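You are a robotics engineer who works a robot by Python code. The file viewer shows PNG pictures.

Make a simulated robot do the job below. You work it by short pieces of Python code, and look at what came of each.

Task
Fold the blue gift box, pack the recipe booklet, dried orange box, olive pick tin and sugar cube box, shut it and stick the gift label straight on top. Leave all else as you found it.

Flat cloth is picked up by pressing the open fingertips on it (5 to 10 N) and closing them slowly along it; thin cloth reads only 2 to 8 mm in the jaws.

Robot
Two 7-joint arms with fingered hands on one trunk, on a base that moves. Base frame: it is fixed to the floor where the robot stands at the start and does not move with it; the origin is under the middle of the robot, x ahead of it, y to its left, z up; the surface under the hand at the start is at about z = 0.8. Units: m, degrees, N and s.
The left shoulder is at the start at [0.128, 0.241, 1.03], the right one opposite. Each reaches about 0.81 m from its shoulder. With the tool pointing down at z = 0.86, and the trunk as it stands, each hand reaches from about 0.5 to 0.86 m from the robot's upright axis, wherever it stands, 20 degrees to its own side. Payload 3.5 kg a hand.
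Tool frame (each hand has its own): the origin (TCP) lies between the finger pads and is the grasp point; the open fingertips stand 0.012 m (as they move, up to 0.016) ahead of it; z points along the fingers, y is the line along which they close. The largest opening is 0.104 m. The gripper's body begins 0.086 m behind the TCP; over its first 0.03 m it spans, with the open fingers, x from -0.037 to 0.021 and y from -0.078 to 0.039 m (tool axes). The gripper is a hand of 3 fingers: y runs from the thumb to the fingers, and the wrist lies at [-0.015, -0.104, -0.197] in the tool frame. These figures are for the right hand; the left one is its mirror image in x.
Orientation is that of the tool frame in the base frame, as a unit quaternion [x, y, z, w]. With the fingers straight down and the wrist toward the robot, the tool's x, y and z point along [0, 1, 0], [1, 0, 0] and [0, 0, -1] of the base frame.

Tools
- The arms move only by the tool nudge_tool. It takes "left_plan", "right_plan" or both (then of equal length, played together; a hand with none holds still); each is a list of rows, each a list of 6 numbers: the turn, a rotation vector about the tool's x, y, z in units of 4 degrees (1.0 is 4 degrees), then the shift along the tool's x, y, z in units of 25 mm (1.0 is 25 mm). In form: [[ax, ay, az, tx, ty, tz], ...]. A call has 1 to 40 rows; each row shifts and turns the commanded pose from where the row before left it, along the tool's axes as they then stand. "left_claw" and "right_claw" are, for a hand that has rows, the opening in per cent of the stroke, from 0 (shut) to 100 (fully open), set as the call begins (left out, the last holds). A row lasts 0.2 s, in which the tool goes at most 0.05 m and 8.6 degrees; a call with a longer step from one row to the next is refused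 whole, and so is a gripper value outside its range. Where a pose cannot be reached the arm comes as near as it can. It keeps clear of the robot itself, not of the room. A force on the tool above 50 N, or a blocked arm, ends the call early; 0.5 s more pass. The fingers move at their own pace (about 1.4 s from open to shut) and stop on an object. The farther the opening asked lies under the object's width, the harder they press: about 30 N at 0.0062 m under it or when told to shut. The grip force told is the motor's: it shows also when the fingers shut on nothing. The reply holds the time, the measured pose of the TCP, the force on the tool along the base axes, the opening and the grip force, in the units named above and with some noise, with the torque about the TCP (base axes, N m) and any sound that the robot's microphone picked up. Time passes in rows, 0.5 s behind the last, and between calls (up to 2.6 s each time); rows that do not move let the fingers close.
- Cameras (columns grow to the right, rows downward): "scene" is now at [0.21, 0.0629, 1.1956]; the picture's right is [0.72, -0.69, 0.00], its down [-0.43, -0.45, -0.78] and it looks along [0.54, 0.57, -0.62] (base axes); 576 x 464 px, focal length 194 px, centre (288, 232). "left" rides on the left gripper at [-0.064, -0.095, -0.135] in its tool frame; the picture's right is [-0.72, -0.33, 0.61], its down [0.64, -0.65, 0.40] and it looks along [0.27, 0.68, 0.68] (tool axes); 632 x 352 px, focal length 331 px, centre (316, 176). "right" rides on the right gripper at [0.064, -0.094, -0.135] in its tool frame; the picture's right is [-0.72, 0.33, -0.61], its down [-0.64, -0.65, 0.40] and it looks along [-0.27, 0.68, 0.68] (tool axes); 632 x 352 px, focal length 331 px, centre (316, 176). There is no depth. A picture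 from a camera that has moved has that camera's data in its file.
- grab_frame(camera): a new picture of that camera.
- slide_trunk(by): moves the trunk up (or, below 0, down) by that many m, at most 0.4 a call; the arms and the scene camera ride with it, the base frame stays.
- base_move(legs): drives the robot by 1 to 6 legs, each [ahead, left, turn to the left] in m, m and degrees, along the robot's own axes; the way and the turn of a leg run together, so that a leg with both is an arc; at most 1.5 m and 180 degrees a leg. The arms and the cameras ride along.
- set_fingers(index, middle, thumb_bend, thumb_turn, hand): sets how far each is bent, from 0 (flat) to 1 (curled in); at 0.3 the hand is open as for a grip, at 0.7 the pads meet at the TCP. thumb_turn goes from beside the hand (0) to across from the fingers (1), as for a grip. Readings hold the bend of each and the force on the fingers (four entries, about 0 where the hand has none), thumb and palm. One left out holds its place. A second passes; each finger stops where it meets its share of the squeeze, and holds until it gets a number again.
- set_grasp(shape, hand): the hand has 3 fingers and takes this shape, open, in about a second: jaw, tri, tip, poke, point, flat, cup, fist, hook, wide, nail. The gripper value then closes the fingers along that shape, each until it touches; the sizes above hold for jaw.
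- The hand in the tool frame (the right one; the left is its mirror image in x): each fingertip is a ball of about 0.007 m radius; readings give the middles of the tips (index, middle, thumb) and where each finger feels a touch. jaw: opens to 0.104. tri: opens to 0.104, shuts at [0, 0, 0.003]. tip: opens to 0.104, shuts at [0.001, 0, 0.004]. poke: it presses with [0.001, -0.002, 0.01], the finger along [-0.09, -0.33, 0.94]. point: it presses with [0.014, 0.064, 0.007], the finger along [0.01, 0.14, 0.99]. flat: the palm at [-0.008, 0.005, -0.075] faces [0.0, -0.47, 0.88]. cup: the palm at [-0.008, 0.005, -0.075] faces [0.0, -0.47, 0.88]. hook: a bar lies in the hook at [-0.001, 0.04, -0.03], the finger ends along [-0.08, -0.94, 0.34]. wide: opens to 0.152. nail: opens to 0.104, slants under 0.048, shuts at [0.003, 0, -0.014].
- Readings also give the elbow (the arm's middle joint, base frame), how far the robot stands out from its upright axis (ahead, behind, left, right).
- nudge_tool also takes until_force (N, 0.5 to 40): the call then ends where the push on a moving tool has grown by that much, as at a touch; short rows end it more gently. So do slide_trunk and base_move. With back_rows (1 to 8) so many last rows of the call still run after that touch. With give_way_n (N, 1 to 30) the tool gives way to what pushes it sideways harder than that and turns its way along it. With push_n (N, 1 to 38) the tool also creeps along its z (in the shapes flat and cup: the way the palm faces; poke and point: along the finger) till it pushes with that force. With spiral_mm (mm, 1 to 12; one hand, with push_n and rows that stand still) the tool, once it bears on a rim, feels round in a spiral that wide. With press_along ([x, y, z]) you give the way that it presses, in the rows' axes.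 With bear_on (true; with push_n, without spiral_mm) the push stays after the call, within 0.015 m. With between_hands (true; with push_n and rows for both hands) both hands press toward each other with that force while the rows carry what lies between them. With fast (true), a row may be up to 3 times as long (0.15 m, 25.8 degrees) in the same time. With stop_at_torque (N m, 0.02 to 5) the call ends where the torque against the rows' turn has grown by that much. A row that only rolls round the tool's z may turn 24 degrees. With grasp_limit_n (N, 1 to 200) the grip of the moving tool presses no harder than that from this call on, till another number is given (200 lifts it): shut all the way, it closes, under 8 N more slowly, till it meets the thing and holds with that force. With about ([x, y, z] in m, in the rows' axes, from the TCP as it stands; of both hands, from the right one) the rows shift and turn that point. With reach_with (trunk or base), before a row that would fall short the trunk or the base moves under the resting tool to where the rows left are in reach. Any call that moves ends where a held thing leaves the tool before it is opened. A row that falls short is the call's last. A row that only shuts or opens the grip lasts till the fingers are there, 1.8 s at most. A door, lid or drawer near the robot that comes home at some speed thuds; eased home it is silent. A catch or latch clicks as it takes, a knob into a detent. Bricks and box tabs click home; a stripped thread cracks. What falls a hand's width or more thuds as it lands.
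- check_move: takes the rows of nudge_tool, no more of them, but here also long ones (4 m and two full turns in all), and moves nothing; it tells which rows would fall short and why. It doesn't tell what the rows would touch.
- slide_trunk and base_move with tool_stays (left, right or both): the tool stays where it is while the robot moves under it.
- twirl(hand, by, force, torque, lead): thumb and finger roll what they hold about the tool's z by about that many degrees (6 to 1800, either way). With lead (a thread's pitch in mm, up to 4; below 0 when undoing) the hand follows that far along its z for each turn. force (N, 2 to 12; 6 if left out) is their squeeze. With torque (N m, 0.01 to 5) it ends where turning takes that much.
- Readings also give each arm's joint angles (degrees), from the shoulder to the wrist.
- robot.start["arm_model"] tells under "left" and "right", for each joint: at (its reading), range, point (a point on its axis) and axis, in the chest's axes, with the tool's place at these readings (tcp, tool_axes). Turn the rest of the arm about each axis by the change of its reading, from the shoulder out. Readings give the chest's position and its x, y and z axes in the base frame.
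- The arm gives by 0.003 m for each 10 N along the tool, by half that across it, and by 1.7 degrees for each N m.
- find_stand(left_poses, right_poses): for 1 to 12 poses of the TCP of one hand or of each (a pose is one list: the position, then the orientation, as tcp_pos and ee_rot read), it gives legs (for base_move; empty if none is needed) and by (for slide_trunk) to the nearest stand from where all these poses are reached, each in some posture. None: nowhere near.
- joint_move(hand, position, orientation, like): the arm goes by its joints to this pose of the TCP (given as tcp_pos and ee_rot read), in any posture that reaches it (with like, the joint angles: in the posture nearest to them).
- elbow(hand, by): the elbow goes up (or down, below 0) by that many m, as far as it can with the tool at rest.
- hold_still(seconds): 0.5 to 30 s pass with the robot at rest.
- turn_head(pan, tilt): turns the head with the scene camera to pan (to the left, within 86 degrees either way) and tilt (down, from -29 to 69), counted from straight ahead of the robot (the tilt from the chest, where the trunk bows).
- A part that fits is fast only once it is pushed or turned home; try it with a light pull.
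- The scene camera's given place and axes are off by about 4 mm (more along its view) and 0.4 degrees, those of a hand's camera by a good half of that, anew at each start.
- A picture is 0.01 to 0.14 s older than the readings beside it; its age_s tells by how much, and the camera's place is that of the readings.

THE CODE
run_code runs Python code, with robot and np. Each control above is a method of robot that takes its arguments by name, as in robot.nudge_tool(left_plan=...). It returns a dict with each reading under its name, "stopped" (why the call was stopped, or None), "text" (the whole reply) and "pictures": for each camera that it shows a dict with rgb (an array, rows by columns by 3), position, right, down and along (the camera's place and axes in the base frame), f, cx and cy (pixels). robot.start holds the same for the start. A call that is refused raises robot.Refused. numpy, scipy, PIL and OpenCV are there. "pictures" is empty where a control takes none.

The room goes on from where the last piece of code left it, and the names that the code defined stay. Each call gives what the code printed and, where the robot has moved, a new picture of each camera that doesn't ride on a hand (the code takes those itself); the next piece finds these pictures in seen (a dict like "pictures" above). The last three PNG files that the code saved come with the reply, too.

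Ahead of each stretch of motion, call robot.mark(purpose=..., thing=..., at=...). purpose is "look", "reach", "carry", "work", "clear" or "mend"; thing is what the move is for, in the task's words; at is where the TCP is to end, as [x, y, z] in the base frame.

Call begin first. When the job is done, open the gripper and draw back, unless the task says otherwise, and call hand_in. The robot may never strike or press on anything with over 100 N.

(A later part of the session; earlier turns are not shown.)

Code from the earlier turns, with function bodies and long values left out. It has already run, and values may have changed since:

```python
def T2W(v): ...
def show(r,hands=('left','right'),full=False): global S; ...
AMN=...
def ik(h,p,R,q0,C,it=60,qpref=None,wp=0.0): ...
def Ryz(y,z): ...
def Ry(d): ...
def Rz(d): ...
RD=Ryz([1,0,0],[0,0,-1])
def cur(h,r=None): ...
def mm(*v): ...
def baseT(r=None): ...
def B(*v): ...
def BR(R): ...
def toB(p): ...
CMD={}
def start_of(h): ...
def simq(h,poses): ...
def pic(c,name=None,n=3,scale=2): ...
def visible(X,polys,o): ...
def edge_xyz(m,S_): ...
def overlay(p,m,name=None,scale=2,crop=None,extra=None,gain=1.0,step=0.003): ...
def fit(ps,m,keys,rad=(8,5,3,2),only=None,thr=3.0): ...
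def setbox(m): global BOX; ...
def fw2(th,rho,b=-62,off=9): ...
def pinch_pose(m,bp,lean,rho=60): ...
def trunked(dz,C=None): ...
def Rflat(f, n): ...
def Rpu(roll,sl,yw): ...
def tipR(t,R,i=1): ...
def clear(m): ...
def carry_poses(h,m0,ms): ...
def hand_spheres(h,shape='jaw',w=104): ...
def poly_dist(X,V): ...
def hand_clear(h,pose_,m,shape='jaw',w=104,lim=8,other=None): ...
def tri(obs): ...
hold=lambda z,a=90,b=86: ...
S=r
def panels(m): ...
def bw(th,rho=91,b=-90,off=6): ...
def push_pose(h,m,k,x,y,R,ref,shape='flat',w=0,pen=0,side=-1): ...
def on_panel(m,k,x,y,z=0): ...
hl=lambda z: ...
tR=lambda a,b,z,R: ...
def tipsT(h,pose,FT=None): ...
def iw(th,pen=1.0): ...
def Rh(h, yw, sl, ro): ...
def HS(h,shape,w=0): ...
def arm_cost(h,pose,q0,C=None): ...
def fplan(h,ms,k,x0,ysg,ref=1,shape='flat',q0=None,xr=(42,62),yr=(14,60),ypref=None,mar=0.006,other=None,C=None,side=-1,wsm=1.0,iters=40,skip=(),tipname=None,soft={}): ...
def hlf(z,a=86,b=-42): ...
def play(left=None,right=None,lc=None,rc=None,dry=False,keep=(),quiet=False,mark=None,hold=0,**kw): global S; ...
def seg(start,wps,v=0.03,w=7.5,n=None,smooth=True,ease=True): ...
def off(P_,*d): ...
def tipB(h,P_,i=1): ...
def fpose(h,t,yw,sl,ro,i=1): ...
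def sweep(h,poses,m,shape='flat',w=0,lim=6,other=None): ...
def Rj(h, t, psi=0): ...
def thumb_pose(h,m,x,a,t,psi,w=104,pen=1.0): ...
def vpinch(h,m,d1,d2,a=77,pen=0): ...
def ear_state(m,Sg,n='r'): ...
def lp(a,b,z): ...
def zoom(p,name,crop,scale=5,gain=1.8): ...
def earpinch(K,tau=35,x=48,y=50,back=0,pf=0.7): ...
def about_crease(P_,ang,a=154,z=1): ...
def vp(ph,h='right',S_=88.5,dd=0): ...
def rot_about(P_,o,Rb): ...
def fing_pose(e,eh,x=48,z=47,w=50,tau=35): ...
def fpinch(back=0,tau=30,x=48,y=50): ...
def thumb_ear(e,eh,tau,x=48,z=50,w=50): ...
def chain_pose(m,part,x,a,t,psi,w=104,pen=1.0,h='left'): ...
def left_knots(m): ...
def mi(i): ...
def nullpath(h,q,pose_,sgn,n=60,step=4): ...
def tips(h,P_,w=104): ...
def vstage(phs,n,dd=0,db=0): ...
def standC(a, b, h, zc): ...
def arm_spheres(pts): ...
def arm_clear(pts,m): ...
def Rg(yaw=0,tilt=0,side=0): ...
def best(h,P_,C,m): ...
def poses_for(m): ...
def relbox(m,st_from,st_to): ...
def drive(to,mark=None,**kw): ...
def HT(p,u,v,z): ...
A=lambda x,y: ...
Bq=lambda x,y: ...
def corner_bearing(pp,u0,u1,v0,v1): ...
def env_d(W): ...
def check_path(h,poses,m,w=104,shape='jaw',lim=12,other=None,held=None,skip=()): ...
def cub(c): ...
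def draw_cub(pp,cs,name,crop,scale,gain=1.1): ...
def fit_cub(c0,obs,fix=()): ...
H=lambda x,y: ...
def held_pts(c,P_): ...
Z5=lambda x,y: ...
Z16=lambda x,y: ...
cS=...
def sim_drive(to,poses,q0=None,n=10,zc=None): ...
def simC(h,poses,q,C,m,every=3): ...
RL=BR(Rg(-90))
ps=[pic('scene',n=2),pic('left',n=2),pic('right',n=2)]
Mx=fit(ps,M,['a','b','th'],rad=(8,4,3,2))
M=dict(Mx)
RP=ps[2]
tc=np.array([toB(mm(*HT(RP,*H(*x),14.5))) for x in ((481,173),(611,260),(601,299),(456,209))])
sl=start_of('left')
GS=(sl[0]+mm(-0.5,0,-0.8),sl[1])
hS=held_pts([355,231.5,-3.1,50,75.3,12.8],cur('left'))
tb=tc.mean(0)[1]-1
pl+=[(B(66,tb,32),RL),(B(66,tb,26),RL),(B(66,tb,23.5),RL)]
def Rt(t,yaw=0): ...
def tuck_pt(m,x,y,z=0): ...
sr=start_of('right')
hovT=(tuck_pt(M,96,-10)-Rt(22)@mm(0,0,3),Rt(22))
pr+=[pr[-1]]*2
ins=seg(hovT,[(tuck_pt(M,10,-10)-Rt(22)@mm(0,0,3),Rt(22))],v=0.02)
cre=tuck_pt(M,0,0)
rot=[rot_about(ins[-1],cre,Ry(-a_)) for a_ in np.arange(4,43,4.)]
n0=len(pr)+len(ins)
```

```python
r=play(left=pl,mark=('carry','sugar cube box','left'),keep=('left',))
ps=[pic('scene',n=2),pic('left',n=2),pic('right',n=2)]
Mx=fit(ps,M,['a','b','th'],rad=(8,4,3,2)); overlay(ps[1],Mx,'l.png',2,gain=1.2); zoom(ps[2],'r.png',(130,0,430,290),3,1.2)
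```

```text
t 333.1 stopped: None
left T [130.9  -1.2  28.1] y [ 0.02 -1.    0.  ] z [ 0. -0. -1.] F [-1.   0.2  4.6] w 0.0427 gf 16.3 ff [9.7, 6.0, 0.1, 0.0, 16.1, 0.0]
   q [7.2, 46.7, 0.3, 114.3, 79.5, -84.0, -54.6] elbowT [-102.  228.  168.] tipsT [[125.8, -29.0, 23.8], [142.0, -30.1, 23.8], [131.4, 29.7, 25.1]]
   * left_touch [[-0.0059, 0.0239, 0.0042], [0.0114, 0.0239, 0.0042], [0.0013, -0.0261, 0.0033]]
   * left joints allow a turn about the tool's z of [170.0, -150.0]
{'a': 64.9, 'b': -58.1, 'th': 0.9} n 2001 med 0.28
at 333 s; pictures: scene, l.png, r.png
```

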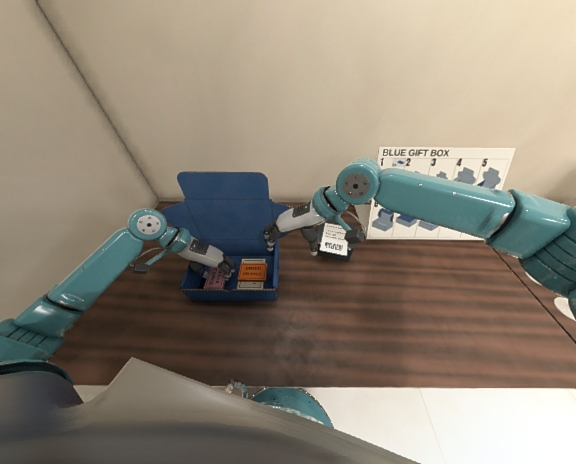

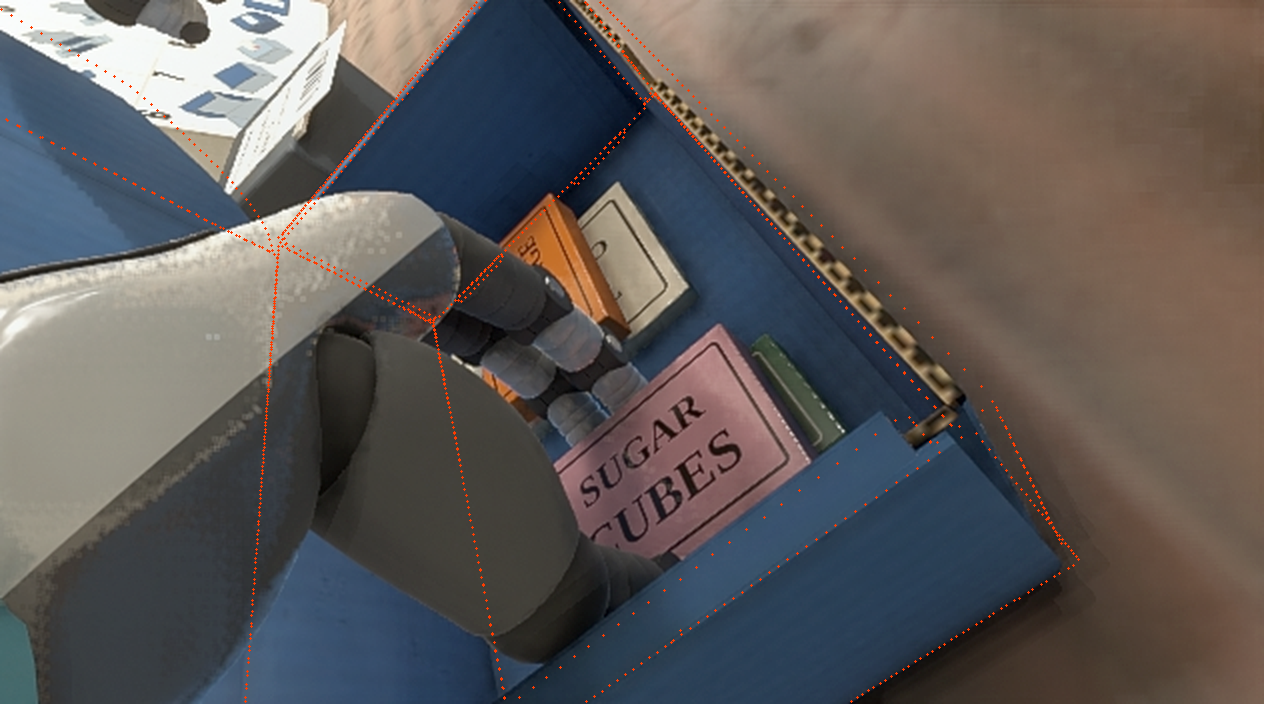

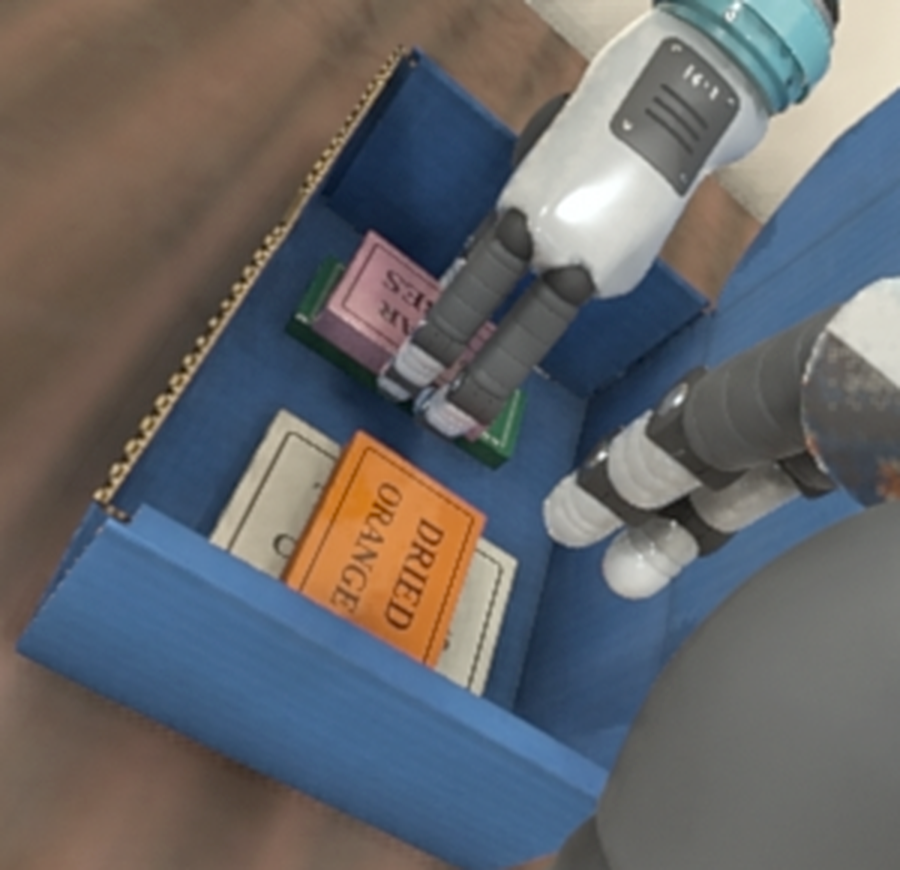

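```python
M=dict(Mx,L=0,T=0,Dl=0,Dr=0); setbox(M)
def Rside(m,h,psi,pit):
    sg=1 if h=='left' else -1; Lr=panels(m)[1]['L'][:3,:3]; ex,ey,ez=Lr.T; u=-sg*ey; v=-ez; c,s_=np.cos(np.radians(psi)),np.sin(np.radians(psi))
    y=v*c-u*s_; z=u*c+v*s_; z=z*np.cos(np.radians(pit))-ex*np.sin(np.radians(pit)); return Ryz(y,z)
def Lp(m,h,s_,out,front): return on_panel(m,'L',s_,(1 if h=='left' else -1)*(108+out),front)
def side_mid(m,h,s_,out,front,psi,pit): R=Rside(m,h,psi,pit); return Lp(m,h,s_,out,front)-R@mm(0,0,3),R
def side_thumb(m,h,s_,out,front,psi,pit,w): R=Rside(m,h,psi,pit); return Lp(m,h,s_,out,front)-R@mm(0,-(w/2+7),3),R
def arcpt(ph,d,o=9): ph=np.radians(ph); return d*np.cos(ph)+o*np.sin(ph), d*np.sin(ph)-o*np.cos(ph)
def B1_in(m,h): return [side_mid(m,h,92,o,0,20,8) for o in (100,84,9)]
def B1_rot(m,h,amt=40): return [side_mid(m,h,92,*arcpt(a_,9,0),20+a_,8) for a_ in np.linspace(0,amt,9)[1:]]
WV=50
def B2_out(m,h): return [side_mid(m,h,94,*arcpt(24,50,0),42,10),side_mid(m,h,96,*arcpt(20,88,0),18,14),side_thumb(m,h,96,84,6,2,18,WV)]
def B2_arc(m,h): return [side_thumb(m,h,96,*arcpt(ph,d),0,pit,WV) for ph,d,pit in ((16,54,20),(40,50,22),(65,48,24),(90,46,25),(112,44,25),(132,42,25))]
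def B2_pinch(m,h): return side_mid(m,h,96,-38,1.5,0,25)
def tuck_thumb(m,T_,d,t,w,y=20):
    R=Rt(t); return on_panel(dict(m,T=T_),'T',d,y,-9)-R@mm(0,-(w/2+7),3),R
def plan_all(m):
    out={'left':[],'right':[]}
    def add(h,wps,tag,w,mf=None,**kw):
        st=out[h][-1][0] if out[h] else START[h]
        for P_ in seg(st,wps,**kw): out[h].append((P_,tag,w,mf))
    hov=(on_panel(m,'T',96,-20,0)-Rt(20)@mm(0,0,3),Rt(20)); pin=(on_panel(m,'T',10,-20,0)-Rt(20)@mm(0,0,3),Rt(20))
    add('right',[(mm(140,-200,250),Rg(55,10)),(mm(165,-120,335),Rg(18,20)),hov],'A0',26,m,v=0.045)
    add('right',[pin],'A0',26,m)
    add('right',[rot_about(pin,on_panel(m,'T',0,0,0),Ry(-a_)) for a_ in (10,20,30,42)],'A1',3,None)
    m1=dict(m,T=20)
    add('right',[(on_panel(dict(m,T=30),'T',50,-20,0),Rt(50)),(on_panel(m1,'T',96,-30,0),Rt(40,5))],'A2',26,m1)
    add('right',[(B(90,-170,300),Rt(52,40)),(B(140,-225,220),Rside(m,'right',35,25))]+B1_in(m,'right'),'B0',26,m1,v=0.045)
    add('left',[(B(110,200,170),Rside(m,'left',30,35))]+B1_in(m,'left'),'B0',26,m1,v=0.045)
    for h in out:
        add(h,B1_rot(m,h),'B1',3,None); add(h,B2_out(m,h),'B2o',WV,dict(m1,Dl=20,Dr=20)); add(h,B2_arc(m,h),'B2a',WV,None); add(h,[B2_pinch(m,h)],'B2p',6,None)
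        add(h,[B2_pinch(dict(m,L=l),h) for l in (10,20,30,42)],'B3',6,None)
    m2=dict(m,L=42,T=20,Dl=93,Dr=178)
    add('left',[side_mid(m2,'left',100,30,6,0,28),(B(40,150,215),Rt(35,-45)),(B(25,60,255),Rt(25,-12)),tuck_thumb(m2,14,48,22,56)],'C0',56,m2)
    add('left',[tuck_thumb(m2,T_,d,t,56) for T_,d,t in ((40,46,22),(65,44,20),(90,42,19),(110,40,18))],'C1',56,None)
    add('left',[tuck_thumb(dict(m,L=l),110,40,18+l-42,56) for l in (52,62,72)],'C2',56,None)
    return out
START={'left':(mm(135,70,140),Rg(-80,5)),'right':cur('right')}
PA=plan_all(M)
def run_sim(PA,C,q0):
    for h in PA:
        q=np.array(q0[h]); rg=AMN[h]['rg']; rows={}
        for P_,tag,w,mf in PA[h]:
            q,e,pts=ik(h,P_[0],P_[1],q,C,20); mg=np.minimum(q-rg[:,0],rg[:,1]-q); W,r_=arm_spheres(pts); N,X,r=HS(h,'jaw',w); Wh=P_[0]+X@P_[1].T
            rows.setdefault(tag,[]).append((e,mg.min(),mg.argmin()+1,min((env_d(W)-r_).min(),(env_d(Wh)-r).min())*1000,np.linalg.norm(pts[5]-pts[1])*1000,q.copy(),pts[3]*1000))
        for tag,v in rows.items():
            j=np.argmin([x[1] for x in v]); print(h,tag,len(v),'err %.3f'%max(x[0] for x in v),'lim %d j%d'%(v[j][1],v[j][2]),'env %d'%min(x[3] for x in v),'reach %d-%d'%(min(x[4] for x in v),max(x[4] for x in v)),np.round(v[-1][5]),np.round(v[-1][6]))
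pl=seg(start_of('left'),[(B(66,55,110),RL),START['left']])
q0={'left':simq('left',pl)[-1][0],'right':np.array(S['right_joint angles'])}
for ST3 in [(-400,-90,0)]:
    qq,C3=sim_drive(ST3,START,q0); run_sim(PA,C3,qq)
```

```text
left model: err 0.0000 q [  1.  54.  26. 117.  96. -92. -48.] elbow [-113.  266.  208.] wrist [129. 192. 327.]
left [ 56.  29. -28.  87.  79. -90. -46.] 0.0 elbow [-110.  285.  214.] (0, 125)
right [ 91.  40. -85.  85. 110. -60. -43.] 0.0 elbow [ -78. -503.  347.] (225, 146)
left B0 23 err 0.000 lim 25 j6 env -28 reach 351-457 [ 25.   9.   2.  97.  59. -45.  41.] [-215.  201.  100.]
left B1 7 err 0.000 lim 1 j2 env 69 reach 373-415 [ 13. -22.  -0. 111. -24. -31.  85.] [-276.   38.  100.]
left B2o 10 err 0.000 lim 2 j2 env -28 reach 360-513 [ 48.  11.  20.  68.  66. -79.  12.] [-120.  219.  166.]
left B2a 6 err 0.000 lim 25 j2 env -14 reach 453-510 [ 41.   2.  10.  88.  54. -77.  24.] [-143.  167.  137.]
left B2p 1 err 0.000 lim 23 j2 env 77 reach 459-459 [ 41.   1.   9.  87.  52. -76.  24.] [-141.  158.  138.]
left B3 7 err 0.000 lim 18 j2 env 54 reach 423-451 [ 20.  -5.  13.  96.  83. -60. -33.] [-241.  133.   87.]
left C0 17 err 0.000 lim 3 j4 env 30 reach 253-429 [  49.   -1.  -39.  124.  -14. -110.   33.] [-115.  127.  162.]
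left C1 4 err 0.000 lim 5 j6 env 84 reach 317-342 [  45.    6.  -43.  119.   -9. -102.   41.] [-130.  162.  147.]
left C2 6 err 0.000 lim 15 j6 env 51 reach 316-336 [ 30.  21. -66. 121. -52. -78.  70.] [-212.  233.  109.]
right A0 17 err 0.000 lim 32 j4 env 111 reach 373-461 [108.  11. -98.  91.  41. -76.  89.] [ -27. -359.  421.]
right A1 7 err 0.000 lim 18 j6 env 194 reach 409-439 [  99.    8. -117.  100.  -11.  -96.  116.] [ -23. -344.  368.]
right A2 5 err 0.000 lim 19 j6 env 215 reach 375-406 [ 114.   18. -101.  111.   24.  -82.   99.] [ -40. -397.  453.]
right B0 23 err 0.000 lim 15 j7 env 78 reach 307-432 [ 53.  42. -62.  97. -12. -14. 156.] [-148. -514.  214.]
right B1 7 err 0.000 lim 16 j7 env 81 reach 389-418 [ 40.  20. -55. 106. -38. -70. 155.] [-161. -412.  136.]
right B2o 10 err 0.000 lim 16 j7 env 84 reach 367-504 [ 86.  47. -98.  72.   5.  24. 154.] [-105. -531.  322.]
right B2a 6 err 0.000 lim 16 j7 env 93 reach 454-502 [  94.   41. -108.   87.    6.    3.  156.] [ -79. -505.  349.]
right B2p 1 err 0.000 lim 16 j7 env 116 reach 463-463 [  94.   38. -108.   86.    6.    2.  156.] [ -71. -494.  348.]
right B3 7 err 0.000 lim 17 j7 env 72 reach 426-455 [ 26.  24. -29.  96. -62.  18. 138.] [-215. -441.  117.]
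at 333 s; pictures: none, as the robot has not moved
```

```python
def B1_in(m,h): return [side_mid(m,h,96,o,0,20,p_) for o,p_ in ((96,32),(80,28),(9,14))]
def B1_rot(m,h,amt=38): return [side_mid(m,h,96,*arcpt(a_,9,0),20+a_,14) for a_ in np.linspace(0,amt,9)[1:]]
def B2_out(m,h): return [side_mid(m,h,96,*arcpt(22,50,0),42,22),side_mid(m,h,96,*arcpt(19,86,0),22,36),side_thumb(m,h,96,82,6,10,40,WV)]
def B2_arc(m,h): return [side_thumb(m,h,96,*arcpt(ph,d),psi,pit,WV) for ph,d,psi,pit in ((16,54,6,36),(40,50,2,32),(65,48,0,29),(90,46,0,27),(112,44,0,25),(132,42,0,25))]
def plan_all(m):
    out={'left':[],'right':[]}
    def add(h,wps,tag,w,mf=None,**kw):
        st=out[h][-1][0] if out[h] else START[h]
        for P_ in seg(st,wps,**kw): out[h].append((P_,tag,w,mf))
    hov=(on_panel(m,'T',96,-20,0)-Rt(20)@mm(0,0,3),Rt(20)); pin=(on_panel(m,'T',10,-20,0)-Rt(20)@mm(0,0,3),Rt(20))
    add('right',[(mm(140,-200,250),Rg(55,10)),(mm(165,-120,335),Rg(18,20)),hov],'A0',26,m,v=0.045)
    add('right',[pin],'A0',26,m)
    add('right',[rot_about(pin,on_panel(m,'T',0,0,0),Ry(-a_)) for a_ in (10,20,30,42)],'A1',3,None)
    m1=dict(m,T=20)
    add('right',[(on_panel(dict(m,T=30),'T',50,-20,0),Rt(50)),(on_panel(m1,'T',96,-30,0),Rt(40,5))],'A2',26,m1)
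    add('right',[(B(110,-170,300),Rt(38,40)),(B(145,-215,220),Rside(m,'right',25,42))]+B1_in(m,'right'),'B0',26,m1,v=0.045)
    add('left',[(B(110,195,170),Rside(m,'left',25,52))]+B1_in(m,'left'),'B0',26,m1,v=0.045)
    for h in out:
        add(h,B1_rot(m,h),'B1',3,None); add(h,B2_out(m,h),'B2o',WV,dict(m1,Dl=20,Dr=20)); add(h,B2_arc(m,h),'B2a',WV,None); add(h,[B2_pinch(m,h)],'B2p',6,None)
        add(h,[B2_pinch(dict(m,L=l),h) for l in (10,20,30,42)],'B3',6,None)
    m2=dict(m,L=42,T=20,Dr=93,Dl=178)
    add('right',[side_mid(m2,'right',100,30,6,0,28),(B(40,-150,215),Rt(35,45)),(B(25,-70,255),Rt(28,12)),tuck_thumb(m2,14,48,25,56,-20)],'C0',56,m2)
    add('right',[tuck_thumb(m2,T_,d,t,56,-20) for T_,d,t in ((40,46,24),(65,44,22),(90,42,20),(110,40,18))],'C1',56,None)
    add('right',[tuck_thumb(dict(m,L=l),110,40,18+l-42,56,-20) for l in (52,62,72)],'C2',56,None)
    return out
START={'left':(mm(135,40,135),Rg(-85,3)),'right':cur('right')}
PA=plan_all(M); pl=seg(start_of('left'),[(B(66,55,110),RL),START['left']])
NPr=nullpath('right',S['right_joint angles'],cur('right'),-1,40,4)
for k in (8,14):
    print('=== right elbow',np.round(NPr[k][2][3]*1000),np.round(NPr[k][0]))
    q0={'left':simq('left',pl)[-1][0],'right':NPr[k][0]}
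    qq,C3=sim_drive((-400,-125,0),START,q0); run_sim(PA,C3,qq)
```

```text
=== right elbow [ -23. -544.  278.] [ 77.  11. -69.  91.  84. -70. -23.]
left model: err 0.0000 q [  8.  55.  16. 118.  95. -91. -46.] elbow [-91. 261. 209.] wrist [140. 156. 327.]
left [ 58.  28. -29.  84.  79. -93. -51.] 0.0 elbow [-103.  245.  219.] (40, 95)
right [ 76.  32. -61.  85.  92. -73. -37.] 0.0 elbow [ -70. -502.  287.] (219, 146)
left B0 22 err 0.000 lim 22 j6 env -1 reach 366-467 [ 27.  12.   6.  98.  57. -53.  41.] [-206.  181.  107.]
left B1 7 err 0.000 lim 6 j2 env 75 reach 359-412 [ 16. -17.   3. 115. -13. -43.  75.] [-259.   30.   94.]
left B2o 9 err 0.000 lim 7 j2 env 18 reach 349-475 [ 47.  15.  14.  82.  47. -82.  21.] [-124.  199.  168.]
left B2a 6 err 0.000 lim 26 j2 env 25 reach 460-482 [ 42.   4.  15.  86.  55. -81.  20.] [-139.  143.  141.]
left B2p 1 err 0.000 lim 25 j2 env 81 reach 464-464 [ 42.   2.  13.  86.  54. -80.  21.] [-137.  134.  141.]
left B3 7 err 0.000 lim 18 j2 env 55 reach 428-456 [ 22.  -5.  21.  95.  83. -67. -33.] [-231.  101.   90.]
right A0 17 err 0.000 lim 24 j6 env 111 reach 382-480 [ 90.   4. -76.  84.  25. -87.  73.] [ -24. -356.  341.]
right A1 7 err 0.000 lim 23 j6 env 194 reach 430-459 [ 83.   6. -99.  94. -25. -91.  99.] [ -34. -369.  292.]
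right A2 5 err 0.000 lim 22 j6 env 215 reach 396-427 [ 93.  12. -79. 106.  11. -90.  79.] [ -25. -397.  354.]
right B0 20 err 0.000 lim 23 j4 env 83 reach 338-420 [ 50.  35. -54.  99.  14. -25. 121.] [-141. -519.  192.]
right B1 7 err 0.000 lim 28 j2 env 68 reach 390-412 [ 32.   6. -41. 105. -38. -65. 133.] [-185. -377.  108.]
right B2o 9 err 0.000 lim 28 j4 env 70 reach 359-455 [ 64.  40. -52.  88.  62. -43.  64.] [-113. -541.  251.]
right B2a 6 err 0.000 lim 53 j2 env 92 reach 450-466 [ 58.  30. -52.  87.  72. -32.  57.] [-106. -498.  215.]
right B2p 1 err 0.000 lim 50 j2 env 116 reach 465-465 [ 59.  28. -53.  85.  70. -32.  59.] [ -99. -485.  214.]
right B3 7 err 0.000 lim 47 j4 env 90 reach 428-457 [ 41.  33. -56.  95.  44.   9.  44.] [-168. -509.  162.]
right C0 17 err 0.000 lim 5 j6 env 91 reach 274-431 [  75.    2.  -68.  111.    5. -110.   70.] [ -44. -349.  266.]
right C1 4 err 0.000 lim 4 j6 env 155 reach 373-399 [  68.    3.  -69.  105.    6. -103.   69.] [ -60. -354.  232.]
right C2 6 err 0.000 lim 12 j6 env 81 reach 376-392 [  59.    7.  -96.  107.  -35. -101.   89.] [ -92. -374.  183.]
=== right elbow [ -34. -515.  234.] [ 67.   6. -55.  91.  73. -82. -26.]
left model: err 0.0000 q [  8.  55.  16. 118.  95. -91. -46.] elbow [-91. 261. 209.] wrist [140. 156. 327.]
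left [ 58.  28. -29.  84.  79. -93. -51.] 0.0 elbow [-103.  245.  219.] (40, 95)
right [ 67.  26. -44.  85.  80. -84. -37.] 0.0 elbow [ -75. -476.  247.] (185, 146)
left B0 22 err 0.000 lim 22 j6 env -1 reach 366-467 [ 27.  12.   6.  98.  57. -53.  41.] [-206.  181.  107.]
left B1 7 err 0.000 lim 6 j2 env 75 reach 359-412 [ 16. -17.   3. 115. -13. -43.  75.] [-259.   30.   94.]
left B2o 9 err 0.000 lim 7 j2 env 18 reach 349-475 [ 47.  15.  14.  82.  47. -82.  21.] [-124.  199.  168.]
left B2a 6 err 0.000 lim 26 j2 env 25 reach 460-482 [ 42.   4.  15.  86.  55. -81.  20.] [-139.  143.  141.]
left B2p 1 err 0.000 lim 25 j2 env 81 reach 464-464 [ 42.   2.  13.  86.  54. -80.  21.] [-137.  134.  141.]
left B3 7 err 0.000 lim 18 j2 env 55 reach 428-456 [ 22.  -5.  21.  95.  83. -67. -33.] [-231.  101.   90.]
right A0 17 err 0.000 lim 18 j6 env 111 reach 382-480 [ 80.  -0. -63.  84.  14. -91.  62.] [ -35. -339.  295.]
right A1 7 err 0.000 lim 24 j2 env 178 reach 430-459 [ 71.   7. -85.  94. -36. -85.  88.] [ -55. -371.  240.]
right A2 5 err 0.000 lim 23 j6 env 183 reach 396-427 [ 81.   8. -66. 106.   1. -92.  65.] [ -34. -378.  295.]
right B0 20 err 0.000 lim 23 j4 env 83 reach 338-420 [ 41.  28. -39.  99.  26. -29.  97.] [-159. -489.  156.]
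right B1 7 err 0.000 lim 14 j2 env 74 reach 390-412 [ 22.  -8. -27. 105. -42. -53. 117.] [-229. -309.   95.]
right B2o 9 err 0.000 lim 17 j2 env 77 reach 359-455 [ 52.  28. -28.  88.  54. -58.  53.] [-120. -493.  195.]
right B2a 6 err 0.000 lim 40 j2 env 92 reach 450-466 [ 47.  18. -28.  87.  63. -49.  46.] [-125. -444.  164.]
right B2p 1 err 0.000 lim 38 j2 env 103 reach 465-465 [ 48.  16. -30.  85.  61. -48.  47.] [-119. -433.  165.]
right B3 7 err 0.000 lim 39 j2 env 66 reach 428-457 [ 27.  19. -30.  95. 107. -17. -35.] [-211. -448.  109.]
right C0 17 err 0.000 lim 5 j6 env 68 reach 274-431 [  63.   -4.  -58.  111.   -8. -109.   55.] [ -72. -321.  216.]
right C1 4 err 0.000 lim 5 j6 env 135 reach 373-399 [  60.   -1.  -61.  105.   -4. -103.   59.] [ -82. -335.  198.]
right C2 6 err 0.000 lim 12 j6 env 81 reach 376-392 [ 51.   7. -88. 107. -42. -95.  82.] [-120. -375.  154.]
at 333 s; pictures: none, as the robot has not moved
```

```python
sl=start_of('left')
pl=[off(sl,0,0,1.5),off(sl,0,0,2.5),off(sl,0,0,6)]; pl+=seg(pl[-1],[(B(66,56,108),RL),START['left']],v=0.035)
check_path('left',pl[3:],M,58,lim=6)
r=play(left=pl,lc=55,mark=('clear','sugar cube box','left'),keep=('left',))
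robot.mark(purpose='reach',thing='blue gift box',at=[float(x) for x in T2W(cur('right')[0])])
r=robot.elbow(hand='right',by=-0.075); show(r,('right',))
ST3=(-400,-125,0); bt,hd=baseT(); d=np.array([ST3[0]/1000-bt[0],ST3[1]/1000-bt[1],0]); dh=ST3[2]-hd; v=Rz(-hd-dh/2)@d
r=robot.base_move(legs=[[float(v[0]),float(v[1]),float(dh)]],tool_stays='both'); show(r,full=True); CMD.clear(); print(baseT())
ps=[pic('scene',n=4),pic('left',n=3),pic('right',n=3)]
Mx=fit(ps,M,['a','b','th','K','F'],rad=(8,4,3,2)); overlay(ps[1],Mx,'l.png',2,gain=1.2); overlay(ps[0],Mx,'s.png',4,(180,130,460,340)); PACK=ps
```

```text
left model: err 0.0000 q [  8.  55.  16. 118.  95. -91. -46.] elbow [-91. 261. 210.] wrist [140. 156. 327.]
t 335.2 stopped: None
left T [134.6  40.6 135. ] y [ 0.09 -0.99  0.05] z [ 0.01 -0.05 -1.  ] F [ 0.2 -0.6  0. ] w 0.0568 gf 0.1 ff [0.0, 0.0, 0.2, 0.1, 0.0, 0.0]
   q [8.1, 53.5, 17.1, 118.8, 93.9, -93.1, -46.3] elbowT [-92. 258. 202.] tipsT [[131.1, 5.0, 133.4], [148.4, 6.0, 132.9], [131.8, 78.2, 129.3]]
   * left joints allow a turn about the tool's z of [160.0, -60.0]
t 336.1 stopped: None
right T [ 140.1 -214.8  150.6] y [0.15 0.99 0.03] z [ 0.    0.03 -1.  ] F [-0.1 -0.4  0.1] w 0.0898 gf 0.0 ff [0.0, 0.0, 0.0, 0.0, 0.1, 0.0]
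   q [77.8, 11.2, -69.4, 90.7, 84.2, -69.9, -23.3] elbowT [ -25. -543.  279.] tipsT [[142.1, -161.3, 148.1], [158.9, -163.8, 148.0], [131.7, -267.5, 146.1]]
t 339.2 stopped: None
left T [134.1  38.7 136.8] y [ 0.09 -0.99  0.05] z [ 0.01 -0.05 -1.  ] F [ 0.1 -0.2 -0.5] w 0.0569 gf 0.1 ff [0.0, 0.1, 0.1, 0.0, 0.0, 0.1]
   q [57.6, 27.1, -27.6, 84.0, 77.8, -94.6, -50.9] elbowT [-104.  240.  216.] tipsT [[130.8, 3.2, 135.0], [148.1, 4.2, 134.5], [131.1, 76.3, 131.3]]
right T [ 139.9 -214.7  150.8] y [0.14 0.99 0.03] z [ 0.    0.03 -1.  ] F [-0.4  0.1  0.2] w 0.0898 gf 0.1 ff [0.0, 0.1, 0.0, 0.0, 0.0, 0.0]
   q [75.5, 31.2, -59.8, 84.5, 91.2, -73.3, -36.9] elbowT [ -71. -503.  284.] tipsT [[141.6, -161.2, 148.4], [158.5, -163.6, 148.3], [131.7, -267.4, 146.2]]
{'trunk travel left (down, up)': [-0.274, 0.48], 'robot x, y, heading': [-0.0862, 0.356, 3.8], 'stands out': [0.595, 0.24, 0.439, 0.453], 'chest position': [-0.0309, 0.3655, 1.1809], 'chest axes': [[0.9866, 0.0666, -0.149], [-0.0674, 0.9977, 0.0], [0.1487, 0.01, 0.9888]], 'head pan, tilt': [15.0, 47.9]}
(array([-0.401, -0.132,  0.   ]), 0.09999999999999964)
{'a': 64.2, 'b': -59.5, 'th': 1.3, 'K': 88.4, 'F': 88.5} n 2313 med 0.33
at 339 s; pictures: scene, l.png, s.png
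```

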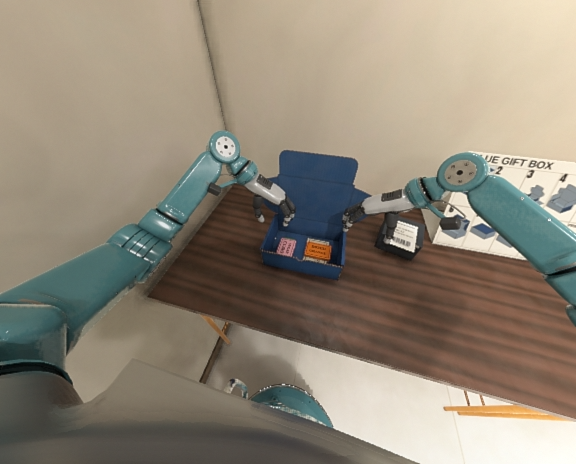

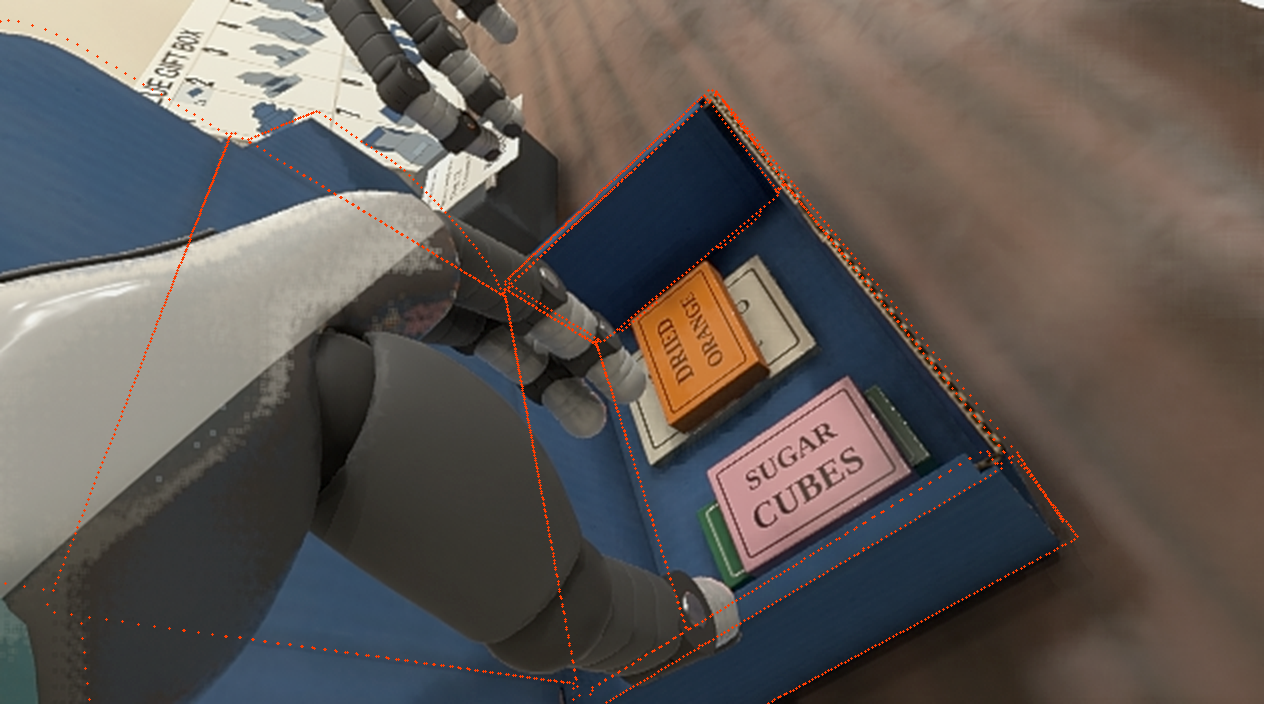

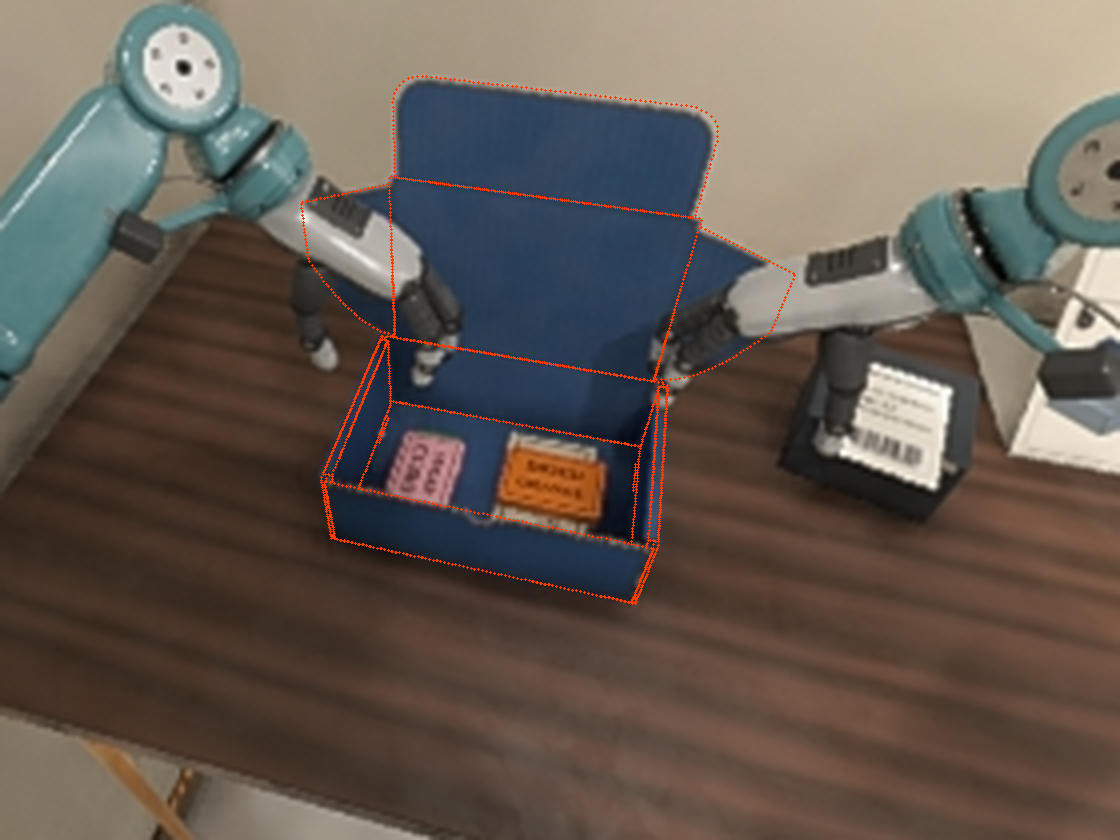

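```python
M=dict(Mx); setbox(M)
def B1_in(m,h): return [side_mid(m,h,96,o,0,ps_,p_) for o,ps_,p_ in ((94,25,34),(76,23,28),(9,20,14))]
sr=start_of('right'); sl=start_of('left')
hov=(on_panel(M,'T',96,-20,0)-Rt(20)@mm(0,0,3),Rt(20))
pr=seg(sr,[(mm(140,-200,250),Rg(55,10)),(mm(165,-120,338),Rg(18,20)),hov],v=0.045)
pl=seg(sl,[(B(92,190,165),Rside(M,'left',32,56)),B1_in(M,'left')[0]],n=len(pr))
print(len(pr)); check_path('right',pr,M,26,lim=12,other=lambda i:('left',pl[i],'jaw',26)); check_path('left',pl,M,26,lim=15); play(left=pl,right=pr,dry=True)
```

```text
13
right model: err 0.0000 q [ 99.   1. -70.  79.  32. -90.  66.] elbow [ -23. -345.  389.] wrist [ 61. -95. 481.]
left model: err 0.0000 q [ 33.  20.   9. 101.  44. -70.  46.] elbow [-185.  224.  133.] wrist [ 50. 256. 281.]
  4 [137.  83. 144.] {'arm': (13, 171)}
  5 [139.  93. 148.] {'arm': (12, 184)}
left model: err 0.0000 q [ 33.  20.   9. 101.  44. -70.  46.] elbow [-185.  224.  133.] wrist [ 50. 256. 281.]
right model: err 0.0000 q [ 99.   1. -70.  79.  32. -90.  66.] elbow [ -23. -345.  389.] wrist [ 61. -95. 481.]
CHECK 13 rows: every row is in reach
left fingertips at the last pose, as now bent (base frame): [[0.546, 0.689, 0.98], [0.542, 0.698, 0.966], [0.482, 0.657, 0.977]]
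right fingertips at the last pose, as now bent (base frame): [[0.587, 0.464, 1.145], [0.589, 0.447, 1.145], [0.487, 0.449, 1.109]]
at 339 s; pictures: scene
```

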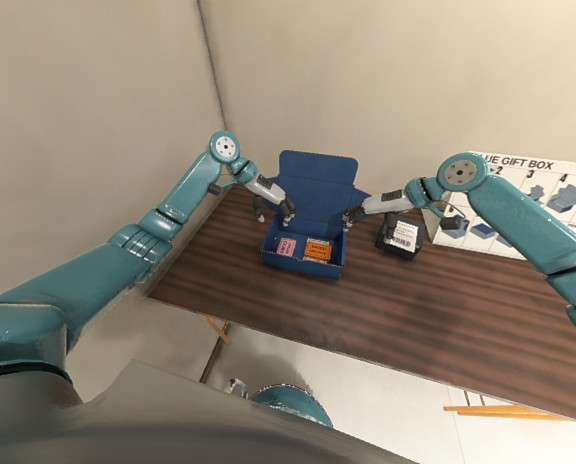

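```python
r=play(left=pl,right=pr,lc=25,rc=25,mark=('reach','blue gift box','right'),keep=('left','right'),grasp_limit_n=22)
ps=[pic('scene',n=4),pic('left',n=3),pic('right',n=3)]
Mx=fit(ps,M,['a','b','th','K','L','T'],rad=(8,4,3,2)); overlay(ps[1],Mx,'l.png',2,gain=1.2); overlay(ps[2],Mx,'r.png',2,gain=1.2)
for m_ in (M,Mx): print(np.round(on_panel(m_,'T',74,-20,0)*1000,1),np.round(on_panel(m_,'T',0,-20,0)*1000,1))
```

```text
Traceback (most recent call last):
  File "code197", line 1, in <module>
    r=play(left=pl,right=pr,lc=25,rc=25,mark=('reach','blue gift box','right'),keep=('left','right'),grasp_limit_n=22)
  File "code77", line 15, in play
    r=robot.nudge_tool(**args,**kw)
Refused: row 2 steps farther than a row can; nothing moved
at 339 s; pictures: scene
```

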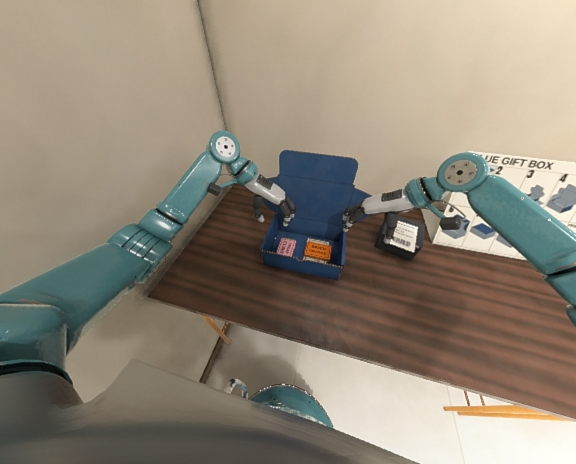

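```python
pl=seg(sl,[(B(92,190,165),Rside(M,'left',32,56)),B1_in(M,'left')[0]],v=0.045,w=8)
pr=seg(sr,[(mm(140,-200,250),Rg(55,10)),(mm(165,-120,338),Rg(18,20)),hov],n=len(pl)); print(len(pl))
check_path('right',pr,M,26,lim=12,other=lambda i:('left',pl[i],'jaw',26)); check_path('left',pl,M,26,lim=12)
r=play(left=pl,right=pr,lc=25,rc=25,mark=('reach','blue gift box','right'),keep=('left','right'),grasp_limit_n=22)
ps=[pic('scene',n=4),pic('left',n=3),pic('right',n=3)]
Mx=fit(ps,M,['a','b','th','K','L','T'],rad=(8,4,3,2)); overlay(ps[1],Mx,'l.png',2,gain=1.2); overlay(ps[2],Mx,'r.png',2,gain=1.2)
for m_ in (M,Mx): print(np.round(on_panel(m_,'T',74,-20,0)*1000,1),np.round(on_panel(m_,'T',0,-20,0)*1000,1))
```

```text
19
right model: err 0.0000 q [ 99.   1. -70.  79.  31. -90.  66.] elbow [ -23. -345.  388.] wrist [ 61. -95. 481.]
left model: err 0.0000 q [ 33.  20.   9. 101.  44. -71.  45.] elbow [-184.  221.  133.] wrist [ 50. 256. 281.]
t 343.4 stopped: None
left T [217.2 149.4 177.6] y [ 0.9   0.44 -0.02] z [ 0.35 -0.74 -0.57] F [-0.7  0.7  0.1] w 0.0249 gf 0.1 ff [0.1, 0.0, 0.0, 0.0, 0.0, 0.0]
   q [32.8, 23.2, 6.5, 100.6, 45.6, -68.4, 47.8] elbowT [-188.  236.  136.] tipsT [[237.0, 151.9, 179.5], [233.4, 161.3, 166.3], [199.5, 138.3, 176.6]]
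right T [225.4 -75.7 329.5] y [0.94 0.02 0.34] z [ 0.34  0.01 -0.94] F [-0.2 -0.1  0.3] w 0.0262 gf 0.2 ff [0.1, 0.0, 0.0, 0.0, 0.0, 0.0]
   q [97.3, 0.6, -67.8, 79.3, 29.8, -90.8, 64.6] elbowT [ -24. -341.  383.] tipsT [[245.7, -68.9, 332.9], [245.8, -85.6, 332.3], [206.8, -75.4, 319.1]]
   * left joints allow a turn about the tool's z of [110.0, -130.0]
   * right joints allow a turn about the tool's z of [50.0, -100.0]
{'a': 63.3, 'b': -56.5, 'th': 1.2, 'K': 88.7, 'L': 0.5, 'T': 1.4} n 1036 med 0.26
[227.2 -75.7 306.2] [225.1 -75.8 232.2]
[221.  -73.2 306.3] [221.7 -73.2 232.3]
at 343 s; pictures: scene, l.png, r.png
```

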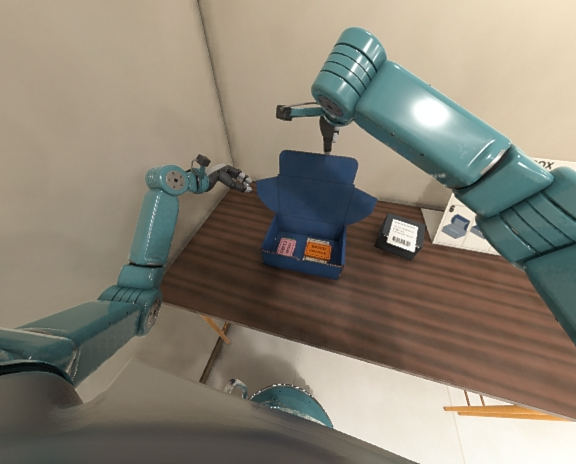

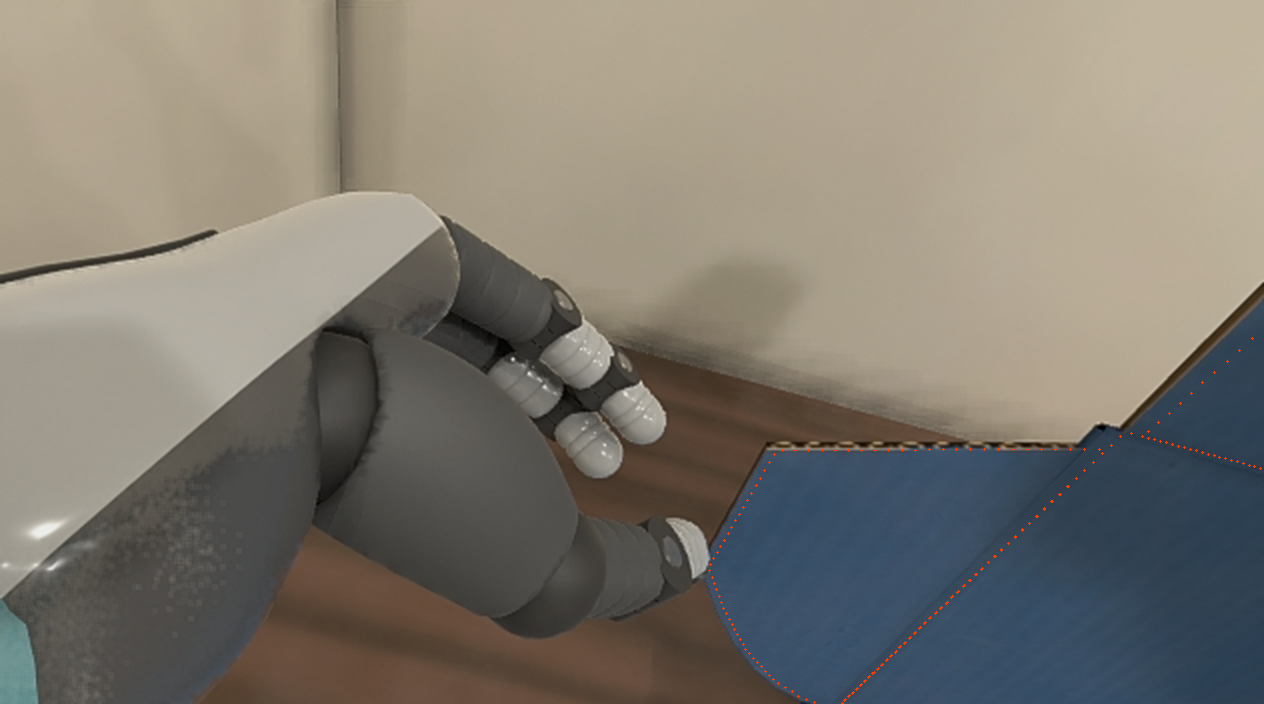

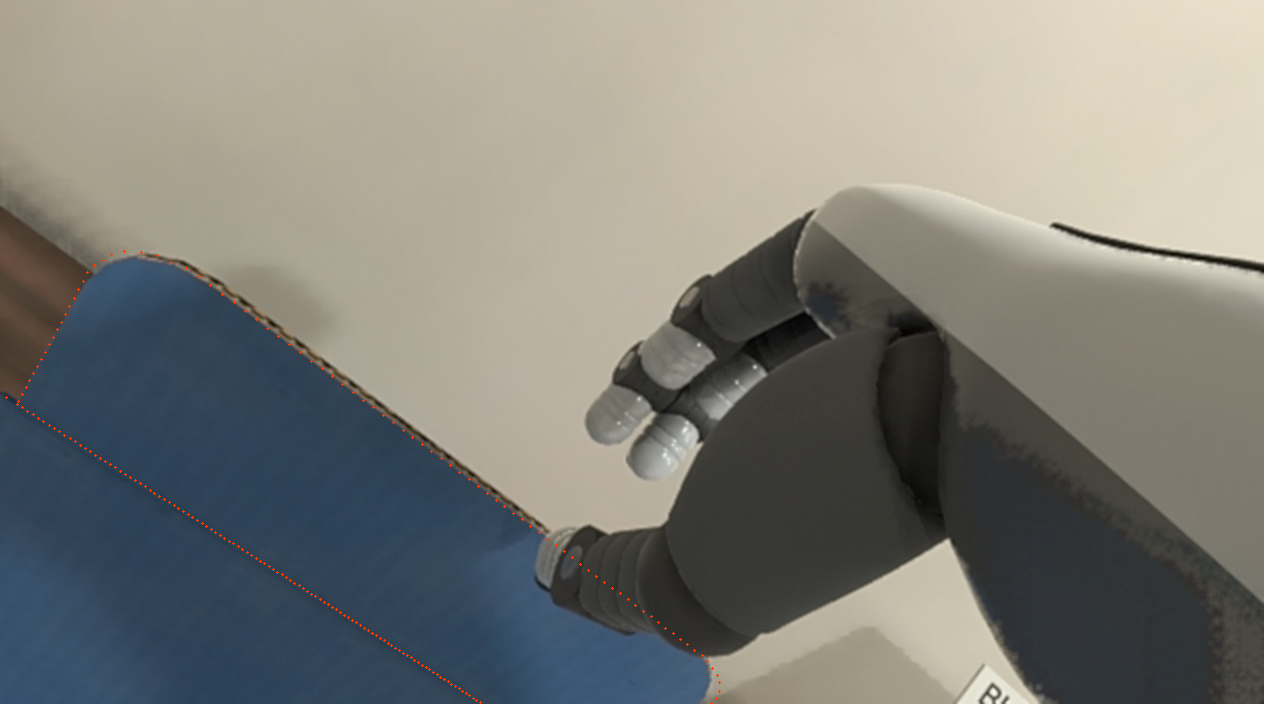

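```python
M=dict(M,a=64,b=-57.5,th=1.2,K=88.7,L=0,T=0); setbox(M)
pin=(on_panel(M,'T',10,-20,0)-Rt(20)@mm(0,0,3),Rt(20)); print(np.round(pin[0]*1000,1))
sr=start_of('right'); pr=seg(sr,[(on_panel(M,'T',70,-20,0)-Rt(20)@mm(0,0,3),Rt(20)),pin],v=0.022)
r=play(right=pr,mark=('reach','blue gift box','right'),keep=('right',))
r=play(right=[pin]*3,rc=0,mark=('reach','blue gift box','right'),keep=('right',))
ps=[pic('scene',n=3),pic('left',n=2),pic('right',n=2)]
Mx=fit(ps,M,['a','b','th','K','L'],rad=(6,4,3,2)); overlay(ps[2],Mx,'r.png',2,gain=1.3)
```

```text
[222.8 -74.2 245.1]
t 344.8 stopped: None
right T [223.3 -73.9 244.4] y [0.94 0.02 0.34] z [ 0.34  0.01 -0.94] F [ 0.8 -0.3  0.2] w 0.0262 gf 0.1 ff [0.4, 0.0, 0.1, 0.0, 0.1, 0.1]
   q [89.2, 3.0, -74.9, 83.8, 23.7, -86.6, 71.9] elbowT [ -26. -355.  337.] tipsT [[243.6, -67.1, 247.9], [243.7, -83.8, 247.2], [204.7, -73.6, 234.0]]
   * right_touch [[0.0085, 0.0245, -0.0532], None, None]
   * right joints allow a turn about the tool's z of [60.0, -110.0]
t 346.9 stopped: None
right T [223.2 -74.2 244.2] y [0.94 0.02 0.34] z [ 0.34  0.01 -0.94] F [0.  0.1 0.6] w 0.0034 gf 22.2 ff [6.4, 10.4, 0.0, 0.1, 16.9, 0.0]
   q [89.2, 3.2, -74.8, 83.9, 24.0, -86.5, 71.7] elbowT [ -28. -358.  337.] tipsT [[230.5, -69.5, 246.4], [229.4, -88.1, 242.5], [218.1, -74.0, 239.9]]
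   * left_mean force [0.11, 0.01, -0.1]
   * right_mean force [0.08, -0.03, 0.18]
   * right_touch [[0.0062, 0.0036, -0.0002], [-0.0139, -0.0001, 0.0028], [-0.0013, -0.0004, 0.0029]]
   * right joints allow a turn about the tool's z of [60.0, -110.0]
{'a': 66.7, 'b': -41.0, 'th': -4.6, 'K': 86.1, 'L': 6.9} n 1071 med 0.25
at 347 s; pictures: scene, r.png
```

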